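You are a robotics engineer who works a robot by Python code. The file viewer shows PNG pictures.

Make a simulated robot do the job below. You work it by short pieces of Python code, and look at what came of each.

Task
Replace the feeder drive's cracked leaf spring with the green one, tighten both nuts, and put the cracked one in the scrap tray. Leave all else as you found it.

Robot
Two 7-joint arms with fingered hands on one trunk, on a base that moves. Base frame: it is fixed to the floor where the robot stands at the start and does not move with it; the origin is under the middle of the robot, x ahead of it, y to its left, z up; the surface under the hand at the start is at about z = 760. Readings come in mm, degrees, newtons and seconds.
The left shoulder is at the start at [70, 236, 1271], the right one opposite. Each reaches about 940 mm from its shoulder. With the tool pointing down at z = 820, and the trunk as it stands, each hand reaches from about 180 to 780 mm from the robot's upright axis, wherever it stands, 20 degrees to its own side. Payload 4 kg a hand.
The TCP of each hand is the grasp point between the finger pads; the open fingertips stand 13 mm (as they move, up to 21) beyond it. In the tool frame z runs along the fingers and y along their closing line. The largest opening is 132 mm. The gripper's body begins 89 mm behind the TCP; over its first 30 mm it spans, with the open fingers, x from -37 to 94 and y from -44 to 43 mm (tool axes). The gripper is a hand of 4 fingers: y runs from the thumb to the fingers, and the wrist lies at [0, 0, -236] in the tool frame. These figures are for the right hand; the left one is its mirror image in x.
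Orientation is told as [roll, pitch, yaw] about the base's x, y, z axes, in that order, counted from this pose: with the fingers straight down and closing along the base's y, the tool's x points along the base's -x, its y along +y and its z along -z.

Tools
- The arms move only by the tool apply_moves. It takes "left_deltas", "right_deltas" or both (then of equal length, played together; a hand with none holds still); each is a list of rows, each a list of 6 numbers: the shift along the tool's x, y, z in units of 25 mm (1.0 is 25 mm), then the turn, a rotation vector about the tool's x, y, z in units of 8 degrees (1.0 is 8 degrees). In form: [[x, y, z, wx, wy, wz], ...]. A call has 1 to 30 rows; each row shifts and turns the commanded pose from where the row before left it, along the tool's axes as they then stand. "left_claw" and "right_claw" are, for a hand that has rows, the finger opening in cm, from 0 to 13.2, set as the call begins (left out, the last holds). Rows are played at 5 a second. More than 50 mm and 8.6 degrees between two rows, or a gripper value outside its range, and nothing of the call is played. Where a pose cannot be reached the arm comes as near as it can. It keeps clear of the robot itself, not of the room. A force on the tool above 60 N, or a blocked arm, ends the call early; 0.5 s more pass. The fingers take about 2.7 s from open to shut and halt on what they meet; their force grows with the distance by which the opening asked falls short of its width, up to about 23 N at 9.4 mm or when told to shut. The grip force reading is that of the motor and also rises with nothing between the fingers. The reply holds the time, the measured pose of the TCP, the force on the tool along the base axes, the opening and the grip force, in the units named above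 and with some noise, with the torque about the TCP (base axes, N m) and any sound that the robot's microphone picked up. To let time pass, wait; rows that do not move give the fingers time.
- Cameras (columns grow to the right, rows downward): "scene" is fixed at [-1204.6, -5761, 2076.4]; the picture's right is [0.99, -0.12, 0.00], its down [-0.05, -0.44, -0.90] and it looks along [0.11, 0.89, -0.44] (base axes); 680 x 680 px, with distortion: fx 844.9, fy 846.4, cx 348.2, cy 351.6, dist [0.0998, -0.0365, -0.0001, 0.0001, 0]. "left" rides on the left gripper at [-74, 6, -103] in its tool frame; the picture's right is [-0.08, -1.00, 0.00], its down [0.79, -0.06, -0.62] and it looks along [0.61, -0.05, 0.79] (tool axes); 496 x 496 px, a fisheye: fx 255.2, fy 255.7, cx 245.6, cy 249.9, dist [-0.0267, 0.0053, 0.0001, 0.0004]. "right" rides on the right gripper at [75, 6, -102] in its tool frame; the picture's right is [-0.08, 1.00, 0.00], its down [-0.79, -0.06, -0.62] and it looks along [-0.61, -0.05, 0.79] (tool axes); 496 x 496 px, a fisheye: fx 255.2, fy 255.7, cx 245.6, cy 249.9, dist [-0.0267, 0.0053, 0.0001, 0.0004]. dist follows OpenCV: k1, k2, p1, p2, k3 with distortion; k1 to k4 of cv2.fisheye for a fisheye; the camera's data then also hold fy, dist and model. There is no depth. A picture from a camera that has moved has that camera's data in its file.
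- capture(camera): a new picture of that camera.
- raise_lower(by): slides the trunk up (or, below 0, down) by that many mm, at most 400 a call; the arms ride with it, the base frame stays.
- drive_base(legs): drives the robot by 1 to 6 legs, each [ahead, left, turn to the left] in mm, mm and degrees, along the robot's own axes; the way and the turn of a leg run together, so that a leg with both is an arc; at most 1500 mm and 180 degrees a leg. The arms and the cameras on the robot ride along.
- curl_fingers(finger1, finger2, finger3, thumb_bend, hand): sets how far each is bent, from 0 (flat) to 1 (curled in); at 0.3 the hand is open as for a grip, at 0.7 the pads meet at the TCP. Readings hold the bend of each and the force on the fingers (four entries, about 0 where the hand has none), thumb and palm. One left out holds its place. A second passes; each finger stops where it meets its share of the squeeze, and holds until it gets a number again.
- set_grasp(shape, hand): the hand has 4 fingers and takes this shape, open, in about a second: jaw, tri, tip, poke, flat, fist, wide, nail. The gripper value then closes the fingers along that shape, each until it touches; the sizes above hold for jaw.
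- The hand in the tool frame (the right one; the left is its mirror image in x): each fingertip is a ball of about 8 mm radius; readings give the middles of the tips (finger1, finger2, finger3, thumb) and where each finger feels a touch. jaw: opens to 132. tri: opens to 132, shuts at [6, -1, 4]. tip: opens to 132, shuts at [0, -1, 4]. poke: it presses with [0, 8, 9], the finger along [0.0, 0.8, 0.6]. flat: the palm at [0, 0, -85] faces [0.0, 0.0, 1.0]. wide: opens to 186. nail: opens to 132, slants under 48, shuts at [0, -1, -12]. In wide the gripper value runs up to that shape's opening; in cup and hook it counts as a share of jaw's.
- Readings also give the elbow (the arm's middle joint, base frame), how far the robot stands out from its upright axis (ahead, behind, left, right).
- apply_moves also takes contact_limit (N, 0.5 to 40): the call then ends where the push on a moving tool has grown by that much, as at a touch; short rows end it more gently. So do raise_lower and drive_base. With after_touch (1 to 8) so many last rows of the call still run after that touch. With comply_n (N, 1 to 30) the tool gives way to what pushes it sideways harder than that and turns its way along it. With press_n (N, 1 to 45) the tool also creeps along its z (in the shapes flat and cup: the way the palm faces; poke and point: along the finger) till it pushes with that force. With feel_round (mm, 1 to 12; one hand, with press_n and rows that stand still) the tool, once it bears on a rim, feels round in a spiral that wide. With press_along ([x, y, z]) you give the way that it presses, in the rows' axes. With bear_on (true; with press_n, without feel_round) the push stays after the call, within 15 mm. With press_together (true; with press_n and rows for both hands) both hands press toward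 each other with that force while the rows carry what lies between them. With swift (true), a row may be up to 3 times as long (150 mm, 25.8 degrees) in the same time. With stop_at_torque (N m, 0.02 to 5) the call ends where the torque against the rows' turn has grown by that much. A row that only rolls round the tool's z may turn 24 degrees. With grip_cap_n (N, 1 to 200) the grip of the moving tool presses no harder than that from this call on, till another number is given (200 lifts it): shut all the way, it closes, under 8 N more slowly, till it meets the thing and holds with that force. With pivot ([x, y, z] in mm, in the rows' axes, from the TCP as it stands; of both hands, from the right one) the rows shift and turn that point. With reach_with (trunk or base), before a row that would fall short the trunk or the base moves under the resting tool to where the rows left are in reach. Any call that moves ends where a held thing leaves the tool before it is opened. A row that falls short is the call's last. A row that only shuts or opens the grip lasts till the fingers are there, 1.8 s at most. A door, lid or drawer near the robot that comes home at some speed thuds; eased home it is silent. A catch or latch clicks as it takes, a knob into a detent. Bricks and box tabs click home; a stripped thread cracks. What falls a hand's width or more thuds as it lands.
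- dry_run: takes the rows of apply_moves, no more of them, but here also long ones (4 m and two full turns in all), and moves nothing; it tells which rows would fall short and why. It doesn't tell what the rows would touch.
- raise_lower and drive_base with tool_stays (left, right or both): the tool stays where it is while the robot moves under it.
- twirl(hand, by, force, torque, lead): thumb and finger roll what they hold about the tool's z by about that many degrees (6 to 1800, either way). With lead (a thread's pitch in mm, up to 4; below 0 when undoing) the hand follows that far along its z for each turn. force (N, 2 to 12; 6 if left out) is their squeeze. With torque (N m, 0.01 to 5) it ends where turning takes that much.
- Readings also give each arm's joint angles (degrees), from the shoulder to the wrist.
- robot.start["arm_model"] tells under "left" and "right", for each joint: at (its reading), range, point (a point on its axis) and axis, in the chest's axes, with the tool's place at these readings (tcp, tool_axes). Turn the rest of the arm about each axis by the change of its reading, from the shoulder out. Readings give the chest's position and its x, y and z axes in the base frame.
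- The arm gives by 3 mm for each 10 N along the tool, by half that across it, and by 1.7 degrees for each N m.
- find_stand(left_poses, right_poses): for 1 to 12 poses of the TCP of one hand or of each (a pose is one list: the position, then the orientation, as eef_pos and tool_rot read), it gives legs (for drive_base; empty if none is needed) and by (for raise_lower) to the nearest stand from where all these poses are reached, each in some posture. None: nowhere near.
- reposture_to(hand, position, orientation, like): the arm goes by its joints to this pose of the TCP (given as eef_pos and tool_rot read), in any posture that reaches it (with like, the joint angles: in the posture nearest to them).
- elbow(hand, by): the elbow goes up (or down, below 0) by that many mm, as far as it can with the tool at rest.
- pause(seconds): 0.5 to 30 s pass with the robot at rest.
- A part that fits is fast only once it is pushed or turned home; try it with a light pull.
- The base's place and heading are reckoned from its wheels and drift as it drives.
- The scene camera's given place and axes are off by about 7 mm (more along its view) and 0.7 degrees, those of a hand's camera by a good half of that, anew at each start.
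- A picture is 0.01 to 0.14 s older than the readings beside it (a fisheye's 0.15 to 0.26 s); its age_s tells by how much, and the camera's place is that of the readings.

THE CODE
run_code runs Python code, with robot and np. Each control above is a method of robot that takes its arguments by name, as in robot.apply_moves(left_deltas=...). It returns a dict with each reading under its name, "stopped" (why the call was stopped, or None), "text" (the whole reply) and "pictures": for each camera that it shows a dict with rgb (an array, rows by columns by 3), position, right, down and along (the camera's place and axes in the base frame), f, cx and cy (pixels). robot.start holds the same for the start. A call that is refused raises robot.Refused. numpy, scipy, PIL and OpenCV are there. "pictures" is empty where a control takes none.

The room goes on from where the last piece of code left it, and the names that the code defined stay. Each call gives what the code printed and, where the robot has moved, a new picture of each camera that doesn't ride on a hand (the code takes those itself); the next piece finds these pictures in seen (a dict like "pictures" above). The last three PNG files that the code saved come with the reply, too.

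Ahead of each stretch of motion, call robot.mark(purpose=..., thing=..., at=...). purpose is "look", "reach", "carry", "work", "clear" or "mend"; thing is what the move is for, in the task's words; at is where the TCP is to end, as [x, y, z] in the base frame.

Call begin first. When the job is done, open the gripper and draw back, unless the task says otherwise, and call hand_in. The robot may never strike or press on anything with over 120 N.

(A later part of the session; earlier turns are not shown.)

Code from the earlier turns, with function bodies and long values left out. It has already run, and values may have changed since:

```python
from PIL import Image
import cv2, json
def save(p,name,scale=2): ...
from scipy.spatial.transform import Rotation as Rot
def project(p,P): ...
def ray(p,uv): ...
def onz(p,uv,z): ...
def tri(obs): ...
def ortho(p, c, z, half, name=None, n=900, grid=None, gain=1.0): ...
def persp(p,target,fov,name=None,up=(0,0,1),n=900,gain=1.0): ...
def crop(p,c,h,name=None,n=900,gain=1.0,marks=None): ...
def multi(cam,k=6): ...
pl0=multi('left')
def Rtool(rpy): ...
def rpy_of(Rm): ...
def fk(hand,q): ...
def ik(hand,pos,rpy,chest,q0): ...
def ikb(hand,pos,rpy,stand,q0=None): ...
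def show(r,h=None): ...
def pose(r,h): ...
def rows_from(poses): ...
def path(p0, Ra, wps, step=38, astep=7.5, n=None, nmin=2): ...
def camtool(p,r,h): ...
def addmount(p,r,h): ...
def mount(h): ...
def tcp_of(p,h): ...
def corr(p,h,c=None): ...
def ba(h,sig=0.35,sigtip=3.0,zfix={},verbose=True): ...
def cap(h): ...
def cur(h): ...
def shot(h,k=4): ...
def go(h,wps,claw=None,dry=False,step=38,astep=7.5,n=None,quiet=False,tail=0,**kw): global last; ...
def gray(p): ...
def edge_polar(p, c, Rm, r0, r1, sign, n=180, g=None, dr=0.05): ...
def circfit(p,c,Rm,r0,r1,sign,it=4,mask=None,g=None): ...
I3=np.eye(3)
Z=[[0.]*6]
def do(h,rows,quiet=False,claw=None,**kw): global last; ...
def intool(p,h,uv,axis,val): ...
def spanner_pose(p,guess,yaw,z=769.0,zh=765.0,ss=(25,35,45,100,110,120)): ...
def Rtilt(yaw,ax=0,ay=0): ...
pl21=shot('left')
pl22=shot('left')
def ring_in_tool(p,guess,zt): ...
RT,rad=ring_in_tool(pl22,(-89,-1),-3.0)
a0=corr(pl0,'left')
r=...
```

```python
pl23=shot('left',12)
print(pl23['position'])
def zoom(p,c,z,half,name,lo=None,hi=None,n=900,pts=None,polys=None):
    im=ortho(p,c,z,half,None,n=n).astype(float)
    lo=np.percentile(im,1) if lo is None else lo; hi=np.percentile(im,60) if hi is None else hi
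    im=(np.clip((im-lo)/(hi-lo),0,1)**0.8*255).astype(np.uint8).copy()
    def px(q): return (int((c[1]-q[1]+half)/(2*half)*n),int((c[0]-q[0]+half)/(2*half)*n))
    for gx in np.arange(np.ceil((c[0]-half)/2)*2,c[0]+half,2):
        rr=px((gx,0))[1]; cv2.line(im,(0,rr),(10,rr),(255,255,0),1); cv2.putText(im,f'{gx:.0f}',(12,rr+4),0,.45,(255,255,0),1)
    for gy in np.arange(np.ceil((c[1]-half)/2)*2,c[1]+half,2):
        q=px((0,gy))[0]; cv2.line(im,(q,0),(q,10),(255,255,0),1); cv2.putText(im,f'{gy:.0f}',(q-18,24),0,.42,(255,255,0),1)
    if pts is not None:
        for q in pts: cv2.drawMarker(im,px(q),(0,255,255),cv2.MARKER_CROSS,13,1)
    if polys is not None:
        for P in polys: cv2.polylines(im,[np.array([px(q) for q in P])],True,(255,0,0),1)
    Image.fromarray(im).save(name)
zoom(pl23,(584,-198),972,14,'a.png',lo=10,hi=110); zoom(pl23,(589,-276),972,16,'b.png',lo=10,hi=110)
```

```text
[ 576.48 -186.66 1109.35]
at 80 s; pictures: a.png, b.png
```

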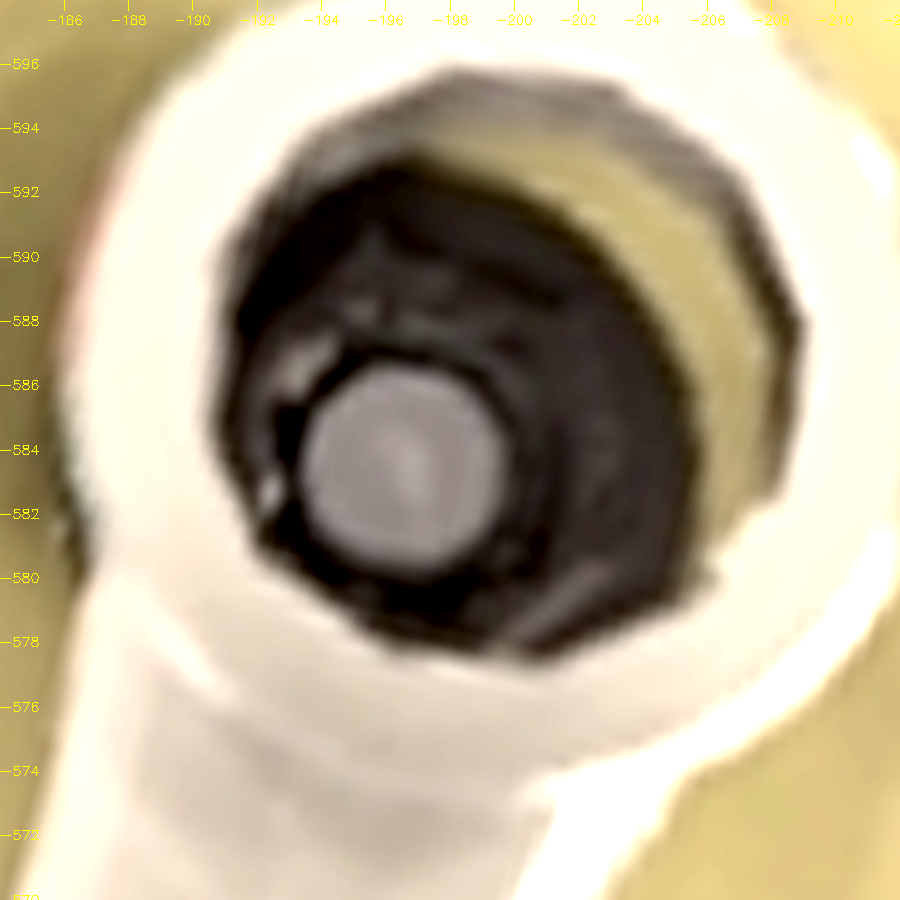

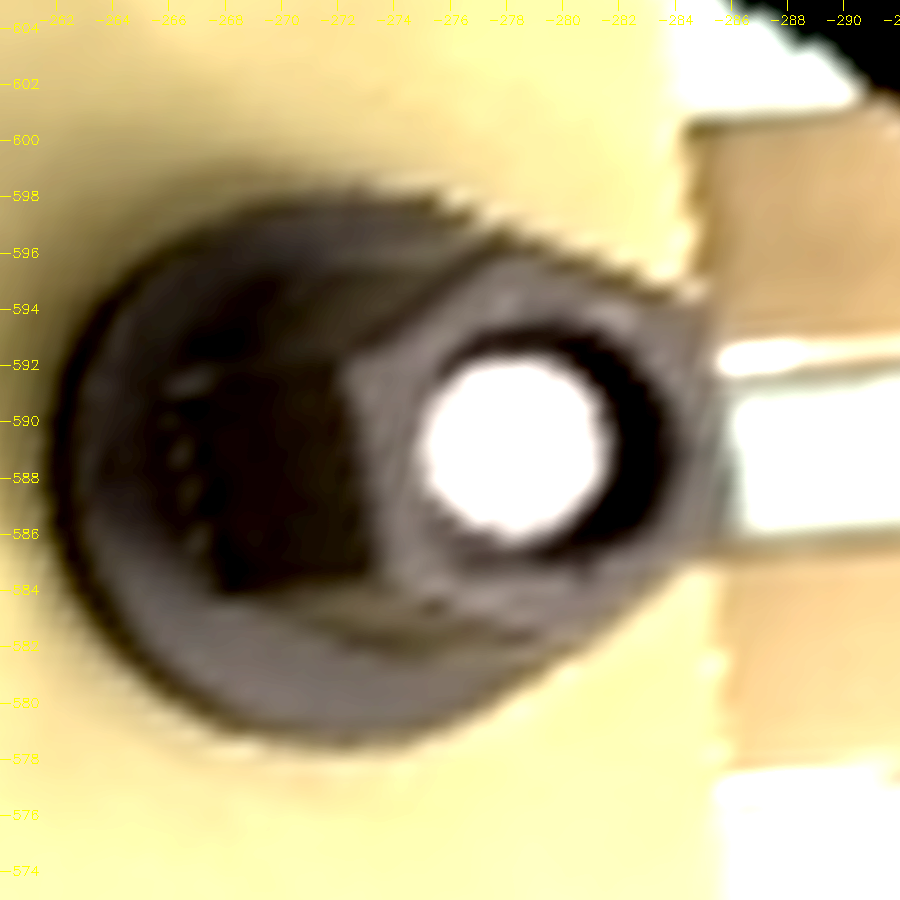

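```python
def stud(p,guess,z):
    c,rad,_=circfit(p,(guess[0],guess[1],z),I3,2.2,4.2,-1); return c,rad
def ring_phase(p,c,Rm=I3):
    a,r_,w=edge_polar(p,c,Rm,6.0,8.2,1,n=360); h=np.mean((r_-r_.mean())*np.exp(12j*a))*2
    return np.degrees(np.angle(h))/12,abs(h)
def ring_outer(p,zt=-3.0,guess=None):
    t,Rm=tcp_of(p,'left'); g0=RT if guess is None else guess
    # ring face fitted by its inner edge on the near side and colour against the background
    c,rad,_=circfit(p,t+Rm@np.array([g0[0],g0[1],zt]),Rm,6.2,8.0,1)
    return c,Rm.T@(c-t),rad
S1,rs=stud(pl23,(583.5,-196.6),972); S2,rs2=stud(pl23,(589,-278.3),972); print(S1,rs,S2,rs2,np.linalg.norm(S1-S2))
c,rt,rad=ring_outer(pl23); print(c,rt,rad,ring_phase(pl23,c))
c22,rt22,rad22=ring_outer(pl22); t,Rm=tcp_of(pl22,'left'); print(rt22,ring_phase(pl22,c22,Rm),project(pl22,c22),project(pl23,c))
yaw=-20.8; tp=S1[:2]-(Rtool((0,0,yaw))@RT)[:2]
robot.mark(purpose='work',thing='left nut',at=[tp[0],tp[1],969])
r=go('left',[((tp[0],tp[1],982),(0,0,yaw))],step=6,contact_limit=2)
pl24=shot('left',10); crop(pl24,(263,58),35,'a.png',gain=1.8); zoom(pl24,S1,972,14,'b.png',lo=10,hi=110)
```

```text
[ 583.47 -196.54  972.  ] 3.0709703921493428 [ 589.11 -278.27  972.  ] 3.125738137214879 81.92390207483086
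[ 584.07 -196.41 1006.49] [-89.59  -1.64  -3.  ] 6.94149997383112 (np.float64(8.625019576146515), np.float64(0.10395674044732157))
[-89.67  -1.87  -3.  ] (np.float64(1.6163135115838496), np.float64(0.08866541748155733)) [[263.58  56.89]] [[262.96  57.01]]
t 81.5 stopped None base [172.8, -187.3, 0.4] chest [174.3, -185.1, 1373.6]
left [498.6, -161.4, 982.1] [0.0, 0.1, -20.5] F [0.6, 1.6, 0.7] M [0.0, -0.09, 0.02] gap 11.2 grip 22.9 jaw
   q [98.8, 9.0, -114.6, 125.0, -65.9, -5.8, -88.0] ff [7.7, 7.3, 6.4, 0.1, 21.4, 0.0] tips [[-22.8, 11.4, 5.3], [-0.3, 11.3, 4.4], [23.0, 13.4, 5.3], [0.4, -15.3, 2.3]]
   >> left joints allow a turn about the tool's z of: [90.0, -260.0]
   cur [ 499.49 -161.94  982.02] [  0.02   0.08 -20.64]
at 81 s; pictures: scene, a.png, b.png
```

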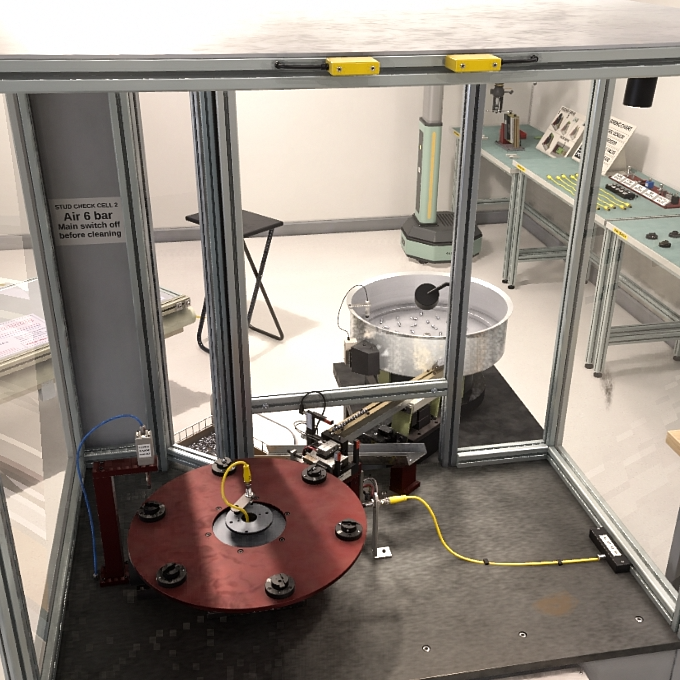

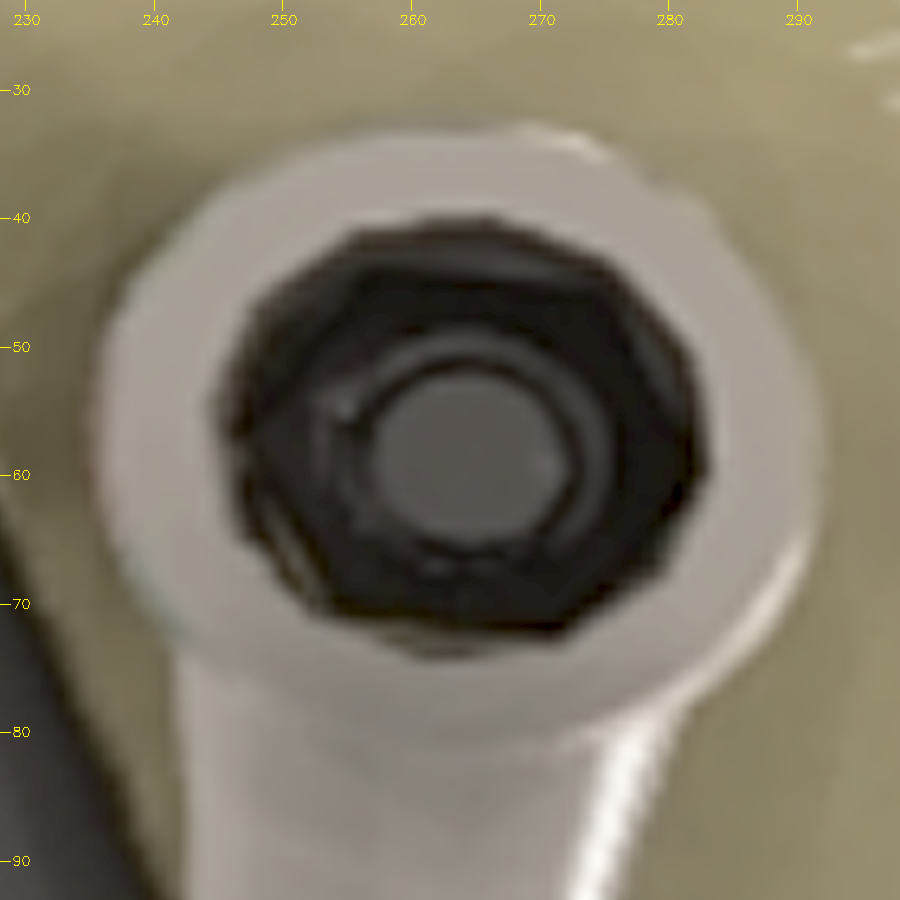

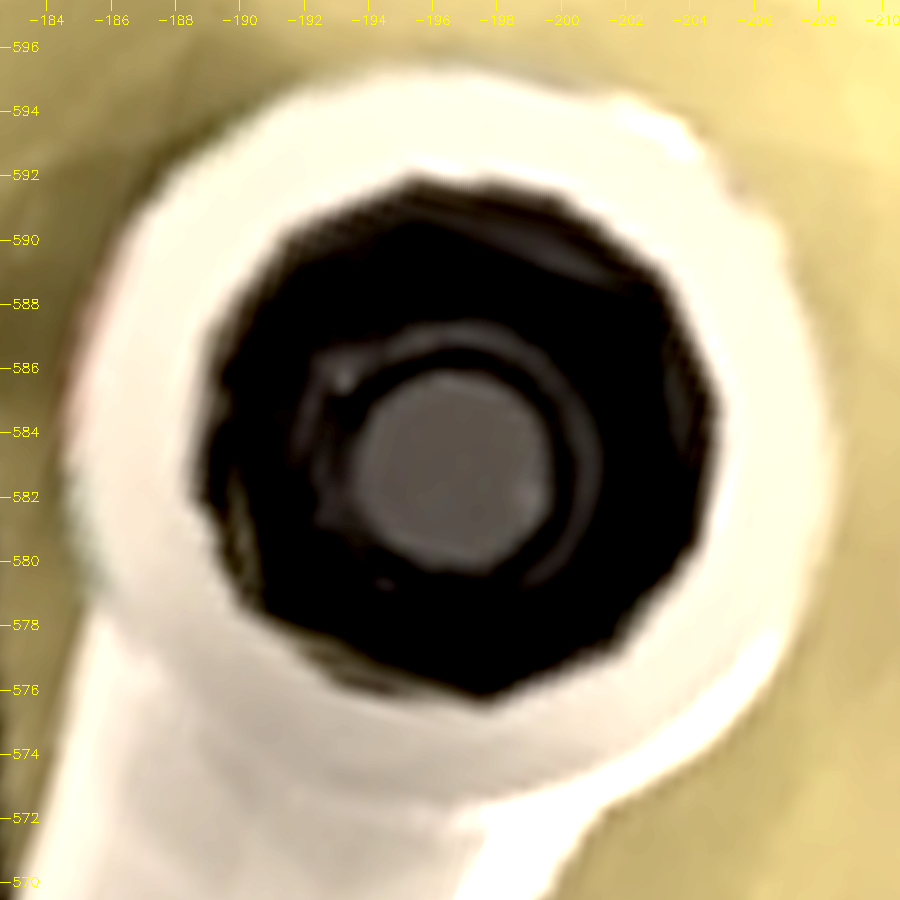

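```python
ZS=975.2
def align(p,guess):
    c,rt,rad=ring_outer(p); s,rs=stud(p,guess,ZS)
    t,Rm=tcp_of(p,'left')
    print('ring',c,'tool',rt,'r',round(rad,2),'stud',s,round(rs,2),'stud-ring',(s-c)[:2],'phase',np.round(ring_phase(p,c),2))
    return c,s
c,s=align(pl24,(583,-196.4))
t,Rm=cur('left'); d=Rm.T@np.array([0,0,-12.])/25
r=do('left',[list(d/8)+[0,0,0]]*8,contact_limit=3)
pl25=shot('left',10); crop(pl25,(263,58),35,'a.png',gain=1.8); c,s=align(pl25,(583,-196.4))
```

```text
ring [ 582.74 -195.46  984.9 ] tool [-89.75  -2.04  -3.  ] r 7.27 stud [ 582.6  -196.33  975.2 ] 2.97 stud-ring [-0.14 -0.88] phase [8.14 0.11]
t 83.6 stopped None base [172.9, -187.4, 0.4] chest [174.6, -185.2, 1373.6]
left [500.4, -161.6, 971.1] [0.0, 0.2, -20.6] F [-0.3, 0.6, -1.0] M [0.0, 0.01, 0.03] gap 1.4 grip 22.6 jaw
   q [97.6, 8.7, -115.5, 123.8, -65.4, -6.8, -89.0] ff [0.8, 0.0, 2.3, 0.0, 0.1, 0.0] tips [[-23.6, -2.1, -0.3], [0.2, 7.9, 4.3], [23.3, 2.6, 2.2], [-0.1, -1.3, -2.1]]
   >> left joints allow a turn about the tool's z of: [90.0, -260.0]
   cur [ 500.64 -162.76  972.39] [  0.04   0.29 -20.7 ]
ring [ 584.62 -195.14  974.9 ] tool [-90.01  -0.65  -3.  ] r 7.06 stud [ 582.36 -196.96  975.2 ] 3.01 stud-ring [-2.26 -1.82] phase [1.07 0.09]
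at 84 s; pictures: scene, a.png
```

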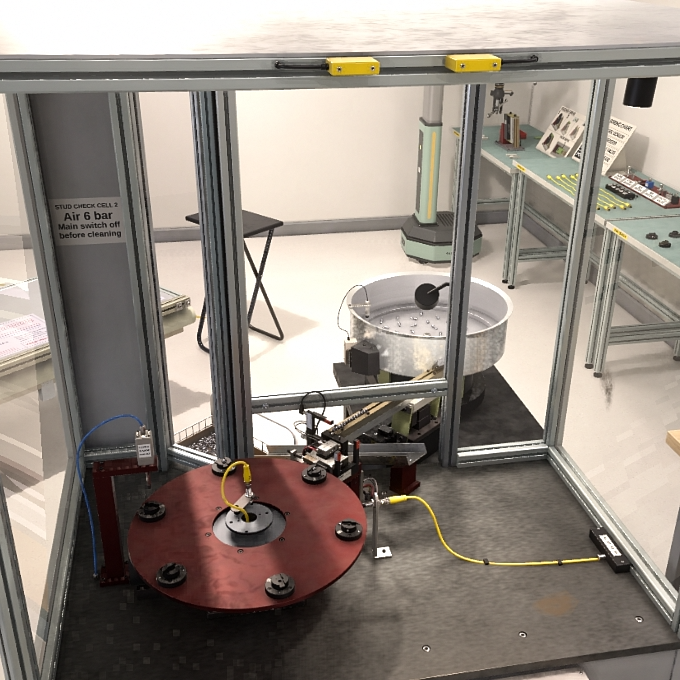

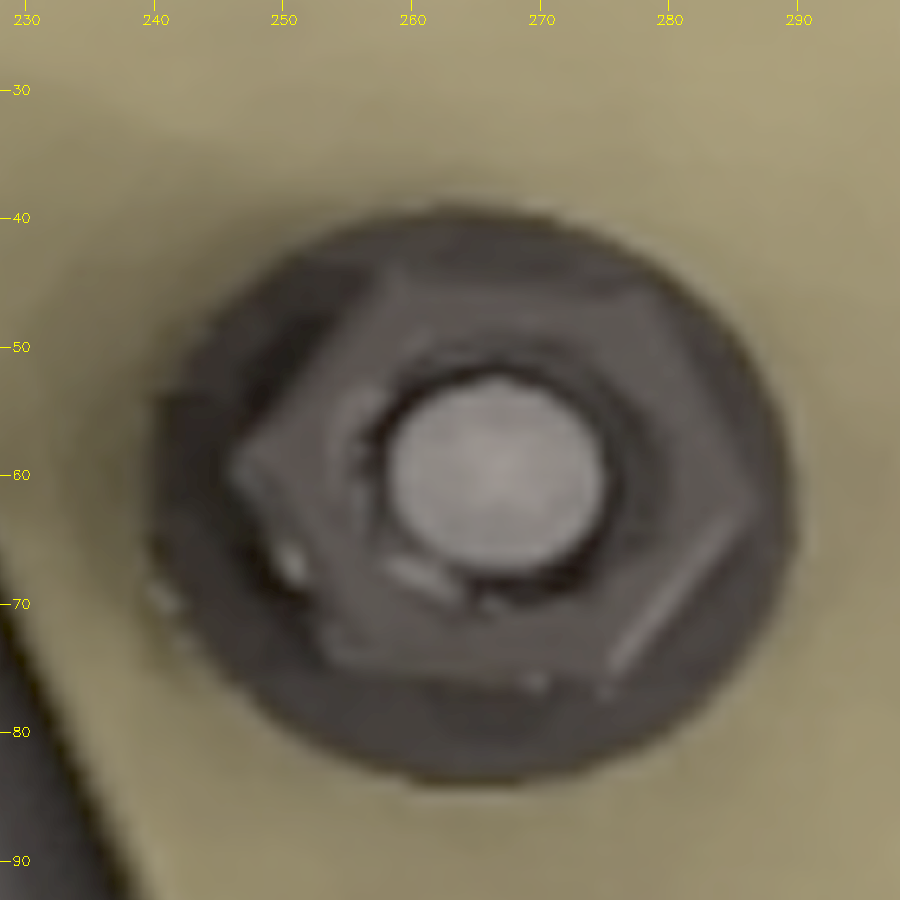

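```python
save(pl25,'l.png'); pr25=shot('right'); crop(pr25,(450,135),45,'a.png',gain=1.3)
print(r['text'])
```

```text
time_s: 83.6
left_eef_pos: [500.4, -161.6, 971.1]
left_tool_rot: [0.0, 0.2, -20.6]
left_contact_force: [-0.3, 0.6, -1.0]
left_moment: [0.0, 0.01, 0.03]
left_finger_gap: 1.4
left_grip_force: 22.6
left_shape: jaw
left_bend: [0.75, 0.7, 0.73, 0.75]
left_finger forces: [0.8, 0.0, 2.3, 0.0, 0.1, 0.0]
left_fingertips: [[-23.6, -2.1, -0.3], [0.2, 7.9, 4.3], [23.3, 2.6, 2.2], [-0.1, -1.3, -2.1]]
left_touch: [[-23.0, 23.4, -35.7], -, [19.4, -4.1, 2.8], -]
left_joint angles: [97.6, 8.7, -115.5, 123.8, -65.4, -6.8, -89.0]
left_elbow: [586.7, 78.7, 1409.1]
right_eef_pos: [576.9, -554.5, 1227.6]
right_tool_rot: [0.1, 0.1, 0.2]
right_contact_force: [-0.3, 0.6, 0.5]
right_moment: [0.0, -0.02, 0.01]
right_finger_gap: 132.1
right_grip_force: 0.1
right_shape: jaw
right_bend: [0.3, 0.3, 0.3, 0.3]
right_finger forces: [0.1, 0.0, 0.0, 0.0, 0.0, 0.1]
right_fingertips: [[23.1, 74.7, 5.0], [-0.6, 73.9, 5.3], [-22.2, 74.7, 5.2], [-0.1, -75.2, 4.5]]
right_joint angles: [-12.2, 126.6, 23.0, 124.1, -73.7, 33.0, 50.5]
right_elbow: [318.0, -687.0, 1581.3]
left joints allow a turn about the tool's z of: [90.0, -260.0]
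trunk travel left (down, up): [-853.0, 87.0]
robot x, y, heading: [172.9, -187.4, 0.4]
stands out: [489.0, 288.0, 338.0, 594.0]
chest position: [174.6, -185.2, 1373.6]
chest axes: [[1.0, 0.0039, -0.0029], [-0.0039, 1.0, 0.0014], [0.0029, -0.0014, 1.0]]
at 84 s; pictures: l.png, a.png
```

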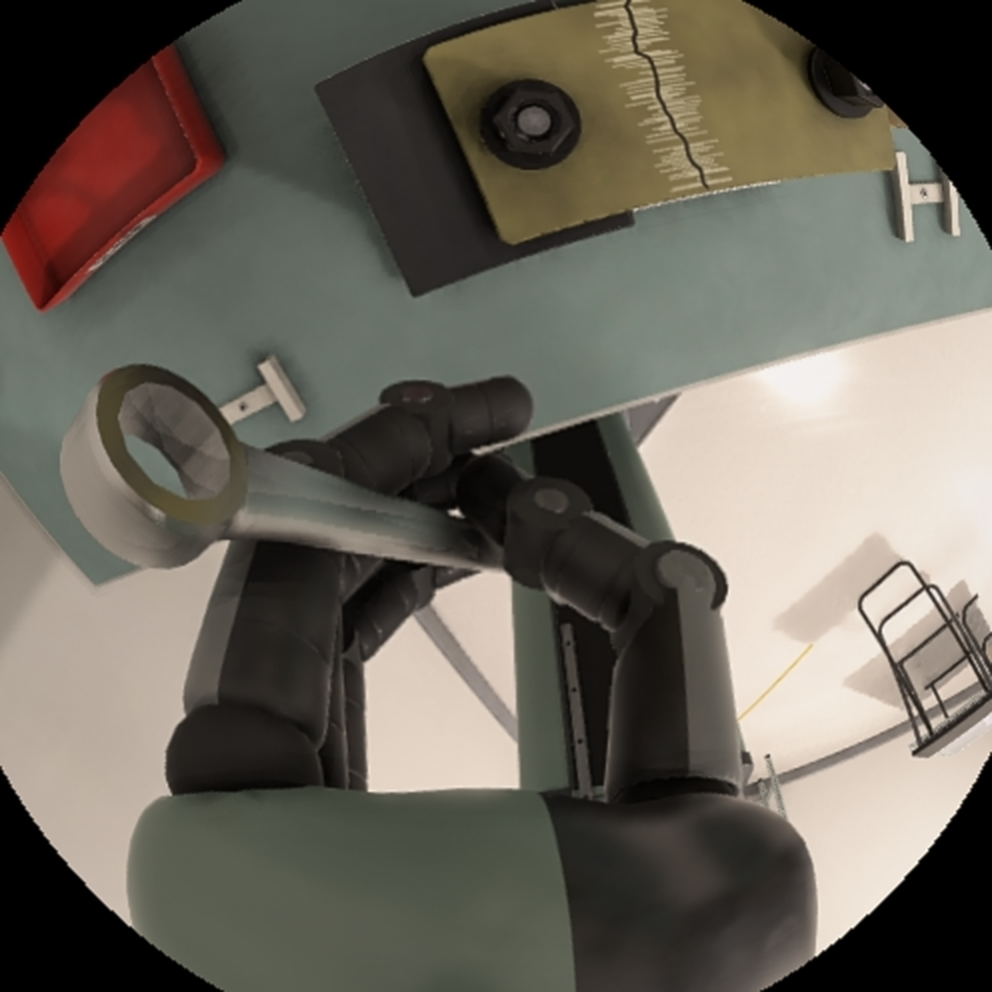

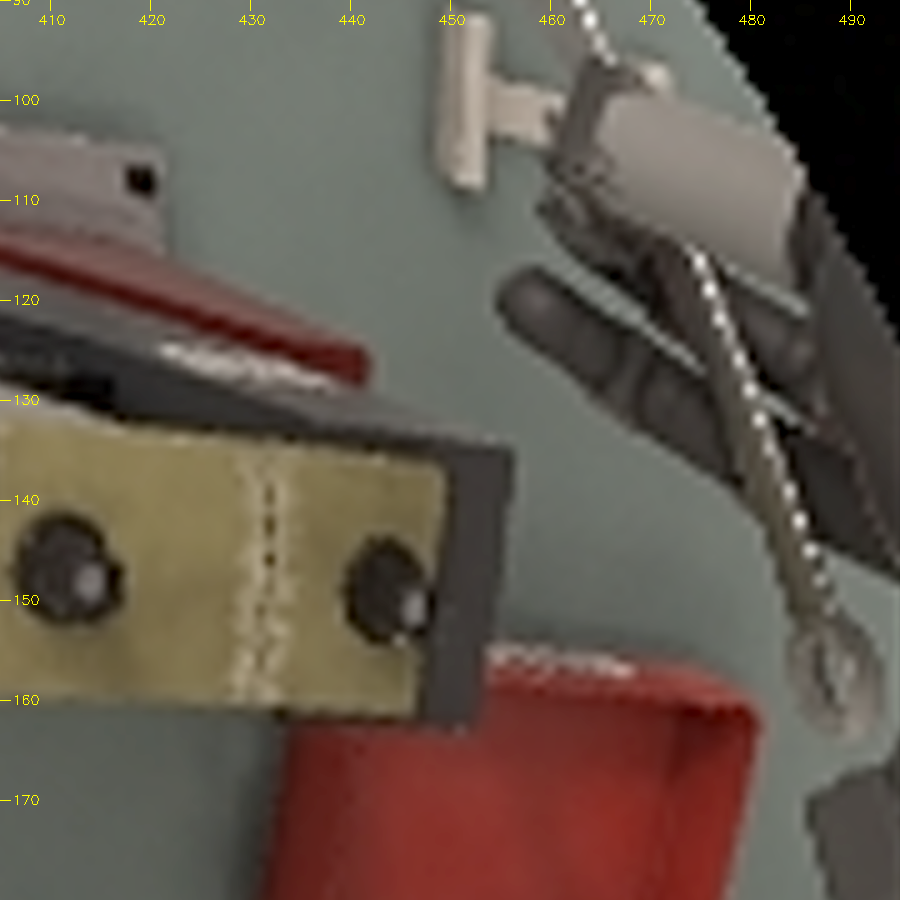

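```python
t,Rm=tcp_of(pl25,'left')
X,e=tri([(pl25,(76.5,233)),(pr25,(488.5,157.5))]); print(Rm.T@(X-t),e)
o=Rm.T@(pl25['position']-t); d=Rm.T@ray(pl25,(76.5,233)); print(o,[o+d*k for k in (55,62,70)])
crop(pl25,(190,250),130,'a.png',gain=2.0); crop(pr25,(460,110),60,'b.png',gain=1.3)
s=multi('scene',8); crop(s,(500,110),30,'c.png')
```

```text
[-54.32  34.71 -69.62] [1.8540892946421468, 1.8540892946422236]
[ -78.82    4.49 -105.88] [array([-52.56,  36.64, -69.8 ]), array([-49.22,  40.73, -65.21]), array([-45.4 ,  45.41, -59.96])]
at 84 s; pictures: a.png, b.png, c.png
```

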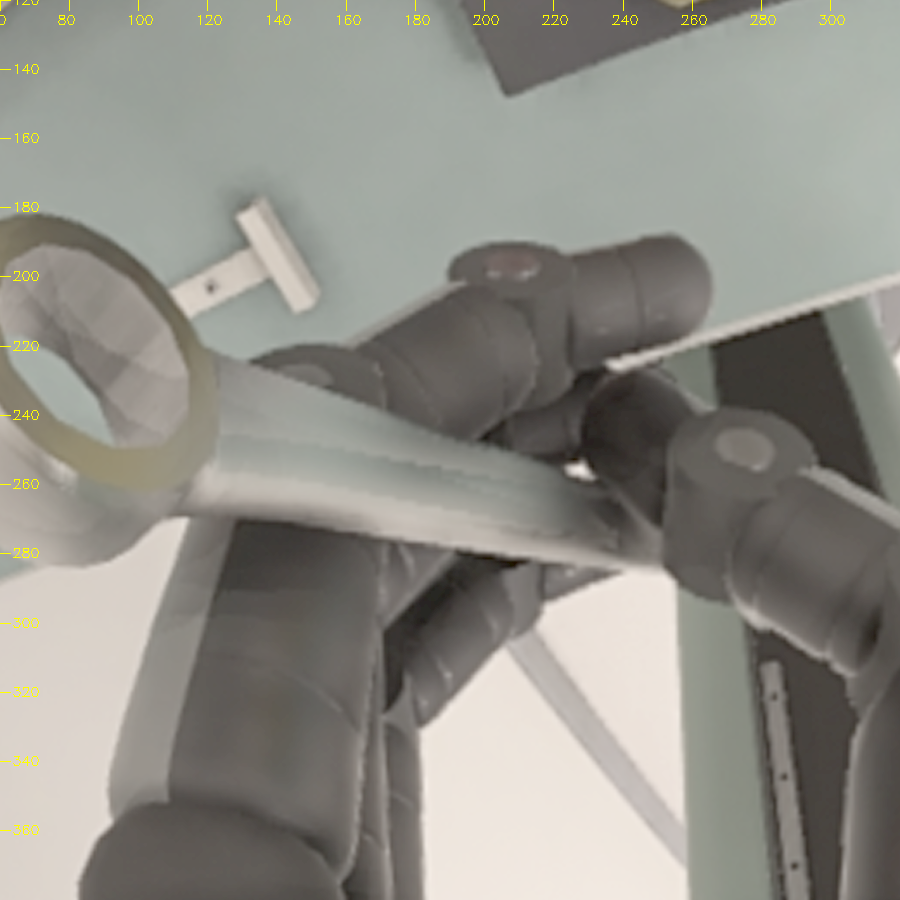

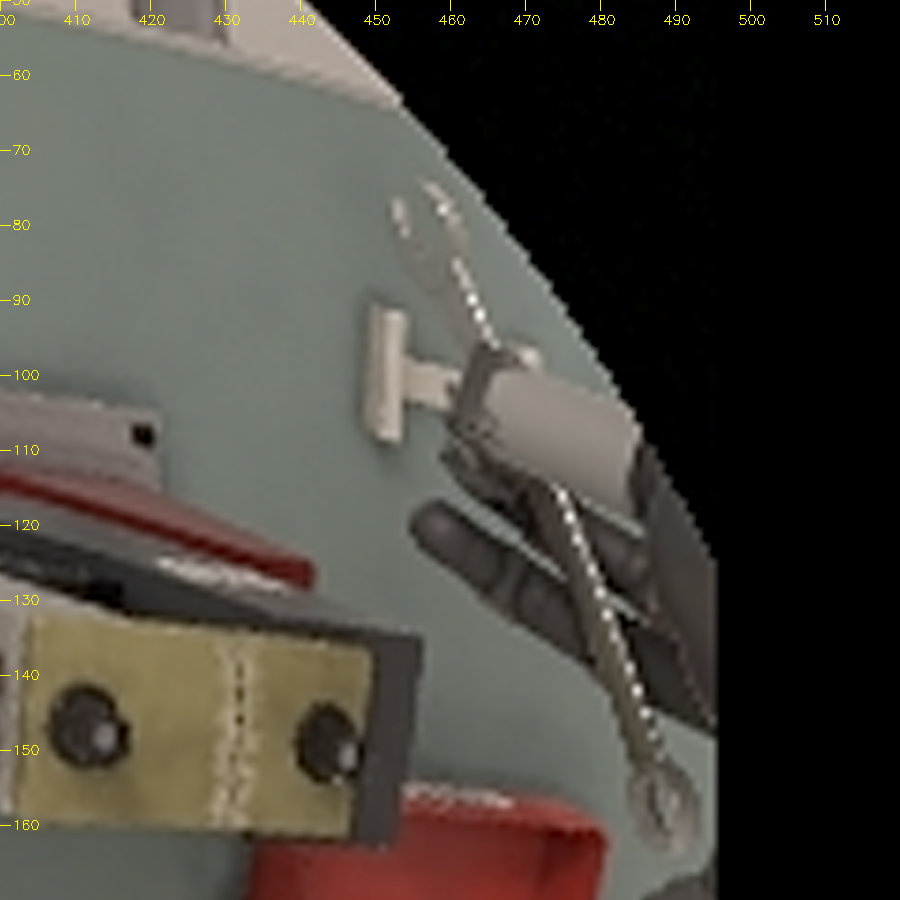

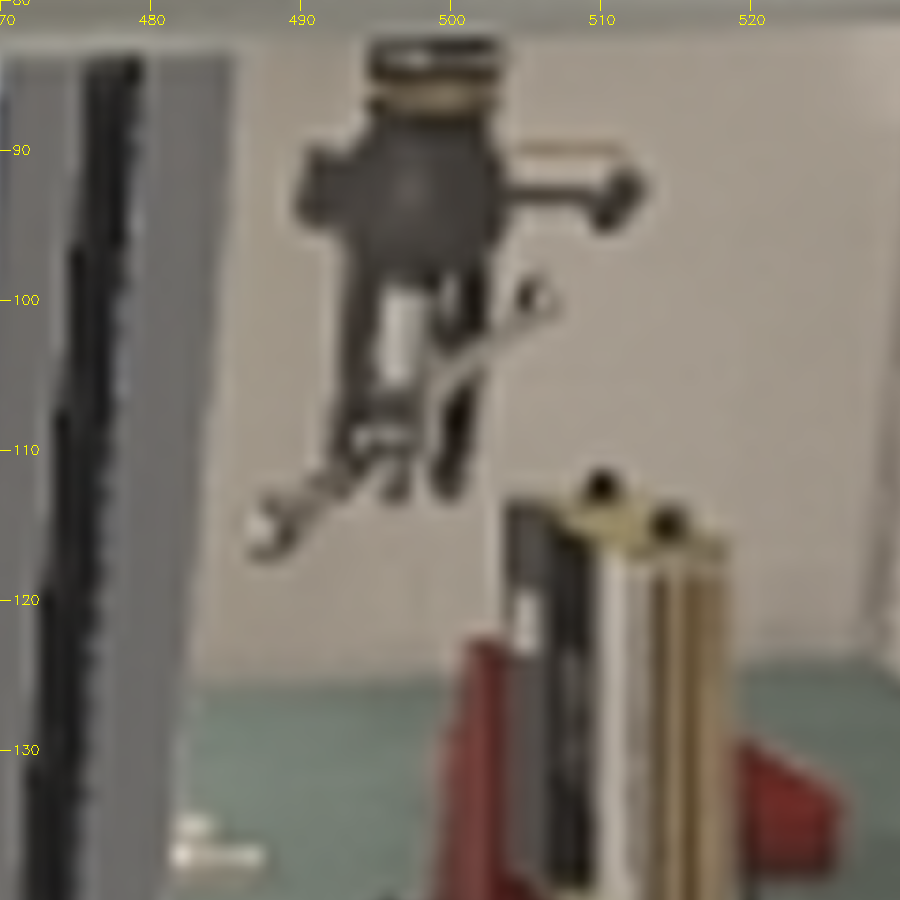

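```python
hdir=np.array([0.877,-0.48,0]); kax=np.cross([0,0,1.],hdir)   # turning about +kax moves z toward hdir, i.e. raises the open end
def Rc(yaw,tilt): return Rtool((0,0,yaw))@Rot.from_rotvec(kax*np.radians(tilt)).as_matrix()
ax=np.array([0.71,-0.39,0.585]); print((Rc(0,0)@ax)[2],(Rc(0,15)@ax)[2])
wps=[((494,-125,972),Rc(-16,10)),((494,-50,940),Rc(0,15)),((500,50,845),Rc(32,15)),((520,200,800),Rc(75,10))]
robot.mark(purpose='mend',thing='spanner',at=[520,200,778])
d=go('left',wps,dry=True,step=24,astep=5.5)
if 'every row is in reach' in d['text'] and abs((Rc(0,15)@ax)[2])<abs((Rc(0,0)@ax)[2]):
    r=go('left',wps,step=24,astep=5.5)
    pl26=shot('left'); save(pl26,'l.png')
```

```text
-0.585 -0.3554650303360503
22 rows every row is in reach
left fingertips at the last pose, as now bent (base frame): [[532.0, 222.0, 795.0], [515.0, 202.0, 794.0], [515.0, 179.0, 800.0], [523.0, 201.0, 801.0]]
t 89.2 stopped None base [172.9, -187.3, 0.4] chest [173.8, -181.6, 1373.1]
left [522.2, 201.6, 798.4] [-5.1, 8.7, 74.5] F [0.1, -0.3, -0.9] M [0.01, 0.03, 0.02] gap 0.0 grip 23.4 jaw
   q [69.1, 72.6, -119.3, 104.7, -35.9, -9.6, -80.6] ff [2.0, 0.1, 4.9, 0.1, 0.0, 0.0] tips [[-22.9, -6.1, 0.1], [-0.1, 8.4, 6.7], [22.5, -0.3, 1.8], [0.1, 0.8, 0.7]]
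   >> left joints allow a turn about the tool's z of: [90.0, -250.0]
   cur [523.93 200.29 797.95] [-5.21  8.69 74.48]
at 89 s; pictures: scene, l.png
```

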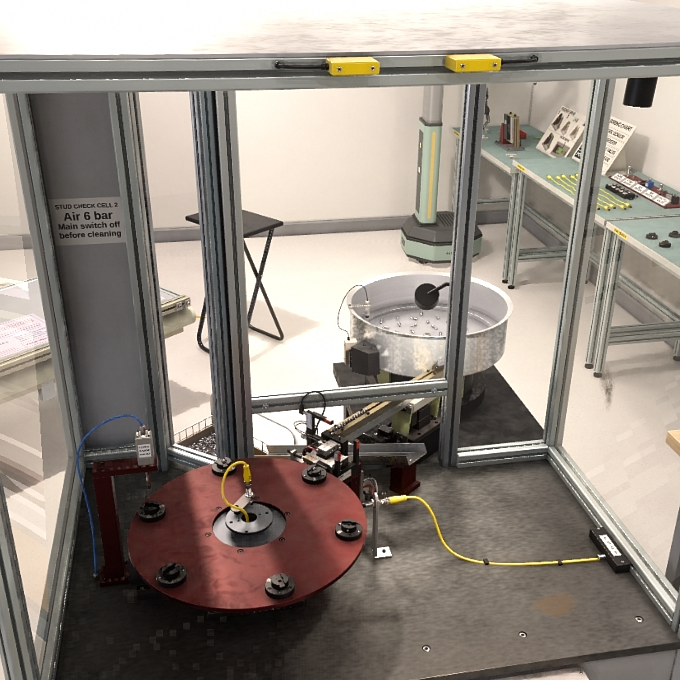

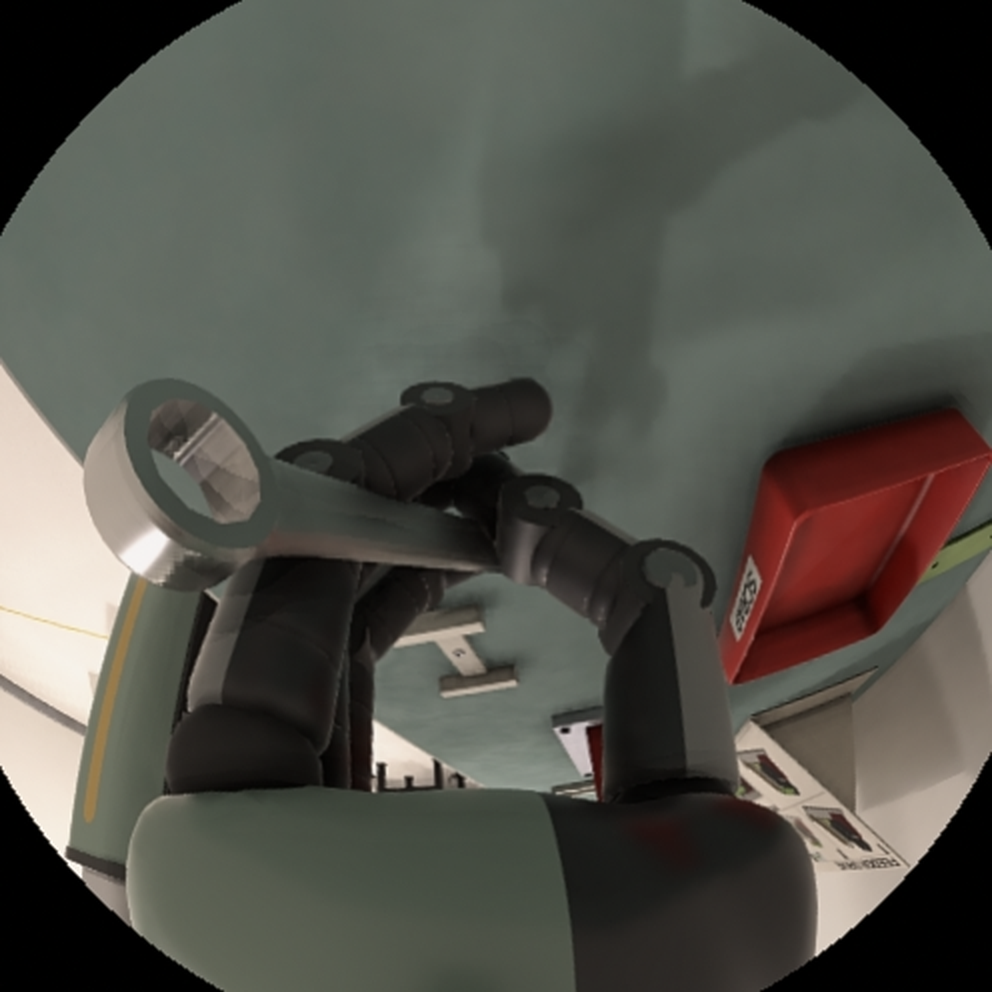

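```python
r=go('left',[((523,200,779),Rc(75,6))],step=5,contact_limit=2)
r=do('left',Z*2,claw=1.2)
pl27=shot('left'); save(pl27,'l.png')
```

```text
t 91.0 stopped None base [172.9, -187.3, 0.4] chest [174.0, -181.7, 1373.1]
left [522.6, 201.4, 779.1] [-2.9, 5.1, 74.7] F [-0.4, 0.5, -0.4] M [0.02, -0.02, 0.0] gap 0.0 grip 22.5 jaw
   q [67.5, 68.3, -119.6, 102.8, -37.0, -13.6, -77.9] ff [0.4, 0.0, 0.8, 0.0, 0.2, 0.0] tips [[-22.2, -8.0, -1.0], [-0.1, 8.4, 6.7], [23.2, -4.4, 1.7], [0.1, 2.0, -0.2]]
   >> left joints allow a turn about the tool's z of: [100.0, -250.0]
   cur [521.52 199.7  778.67] [-3.03  5.17 74.68]
t 92.5 stopped None base [172.9, -187.3, 0.4] chest [174.0, -181.7, 1373.1]
left [522.7, 201.5, 779.3] [-3.0, 5.2, 74.7] F [-0.5, 0.4, -0.2] M [-0.02, -0.01, 0.01] gap 12.9 grip 0.0 jaw
   q [67.5, 68.3, -119.6, 102.8, -37.0, -13.6, -77.9] ff [0.3, 0.0, 0.1, 0.1, 0.4, 0.0] tips [[-23.2, 15.0, 4.7], [-0.1, 13.8, 5.1], [22.5, 12.8, 4.8], [0.2, -17.2, 4.9]]
   >> left joints allow a turn about the tool's z of: [100.0, -250.0]
   cur [521.58 199.76 778.8 ] [-3.05  5.18 74.7 ]
at 93 s; pictures: scene, l.png
```

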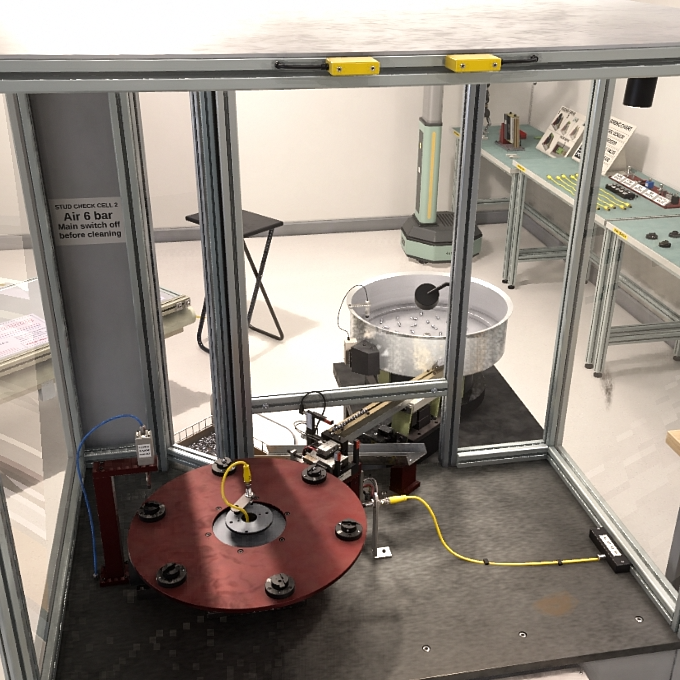

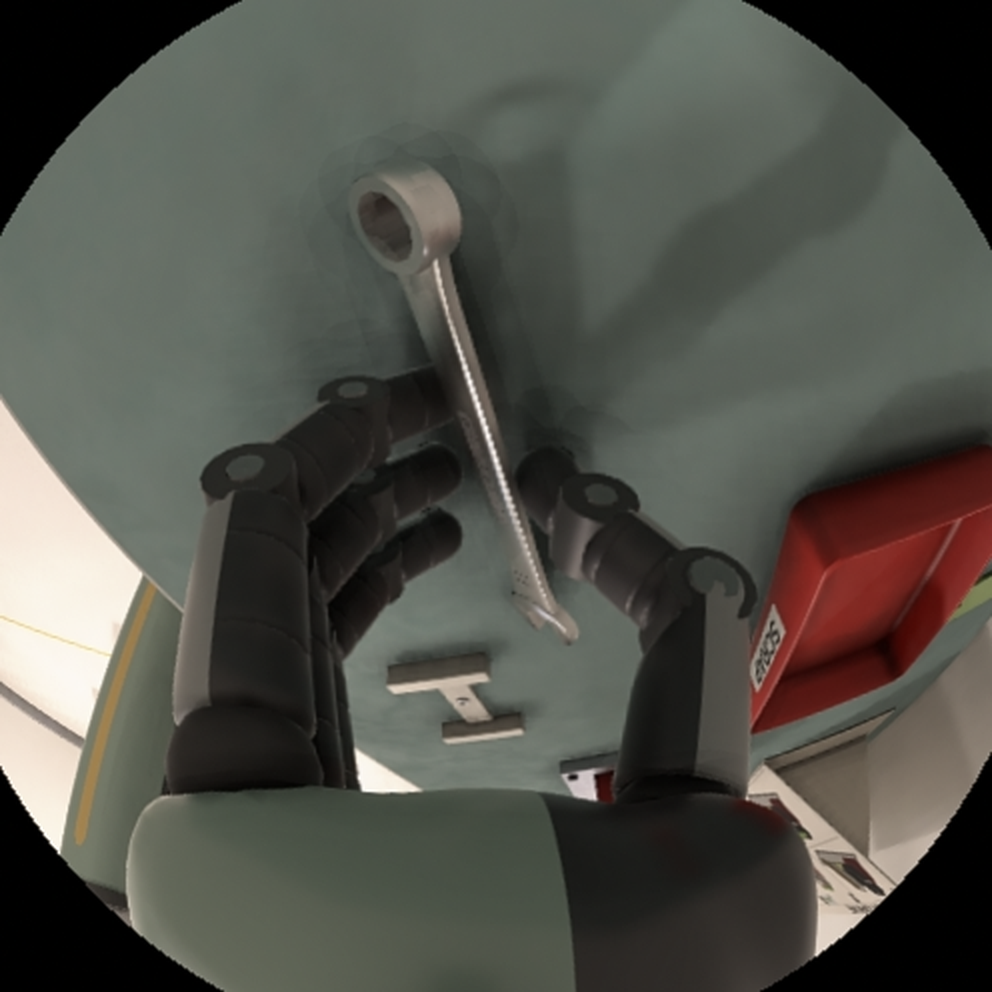

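```python
crop(pl27,(205,115),35,'a.png',gain=1.5)
r=go('left',[((523,200,778),Rc(82,0))],claw=4.4,n=5)
pl28=shot('left'); save(pl28,'l.png'); ortho(pl28,(520,200),765,100,'b.png',grid=10,gain=1.2)
```

```text
t 93.9 stopped None base [172.9, -187.4, 0.4] chest [174.1, -181.8, 1373.1]
left [522.6, 200.6, 777.3] [0.2, 0.2, 82.1] F [0.4, 0.7, 0.2] M [0.03, 0.0, -0.02] gap 43.0 grip 0.0 jaw
   q [67.5, 64.9, -118.4, 103.0, -43.3, -18.9, -65.7] ff [0.0, 0.1, 0.0, 0.0, 0.0, 0.0] tips [[-22.8, 29.7, 5.1], [-0.6, 30.1, 4.8], [22.9, 29.9, 4.7], [-0.2, -30.8, 4.4]]
   >> left joints allow a turn about the tool's z of: [110.0, -240.0]
   cur [521.85 200.71 777.98] [ 0.17  0.13 82.07]
at 94 s; pictures: scene, a.png, l.png, b.png
```

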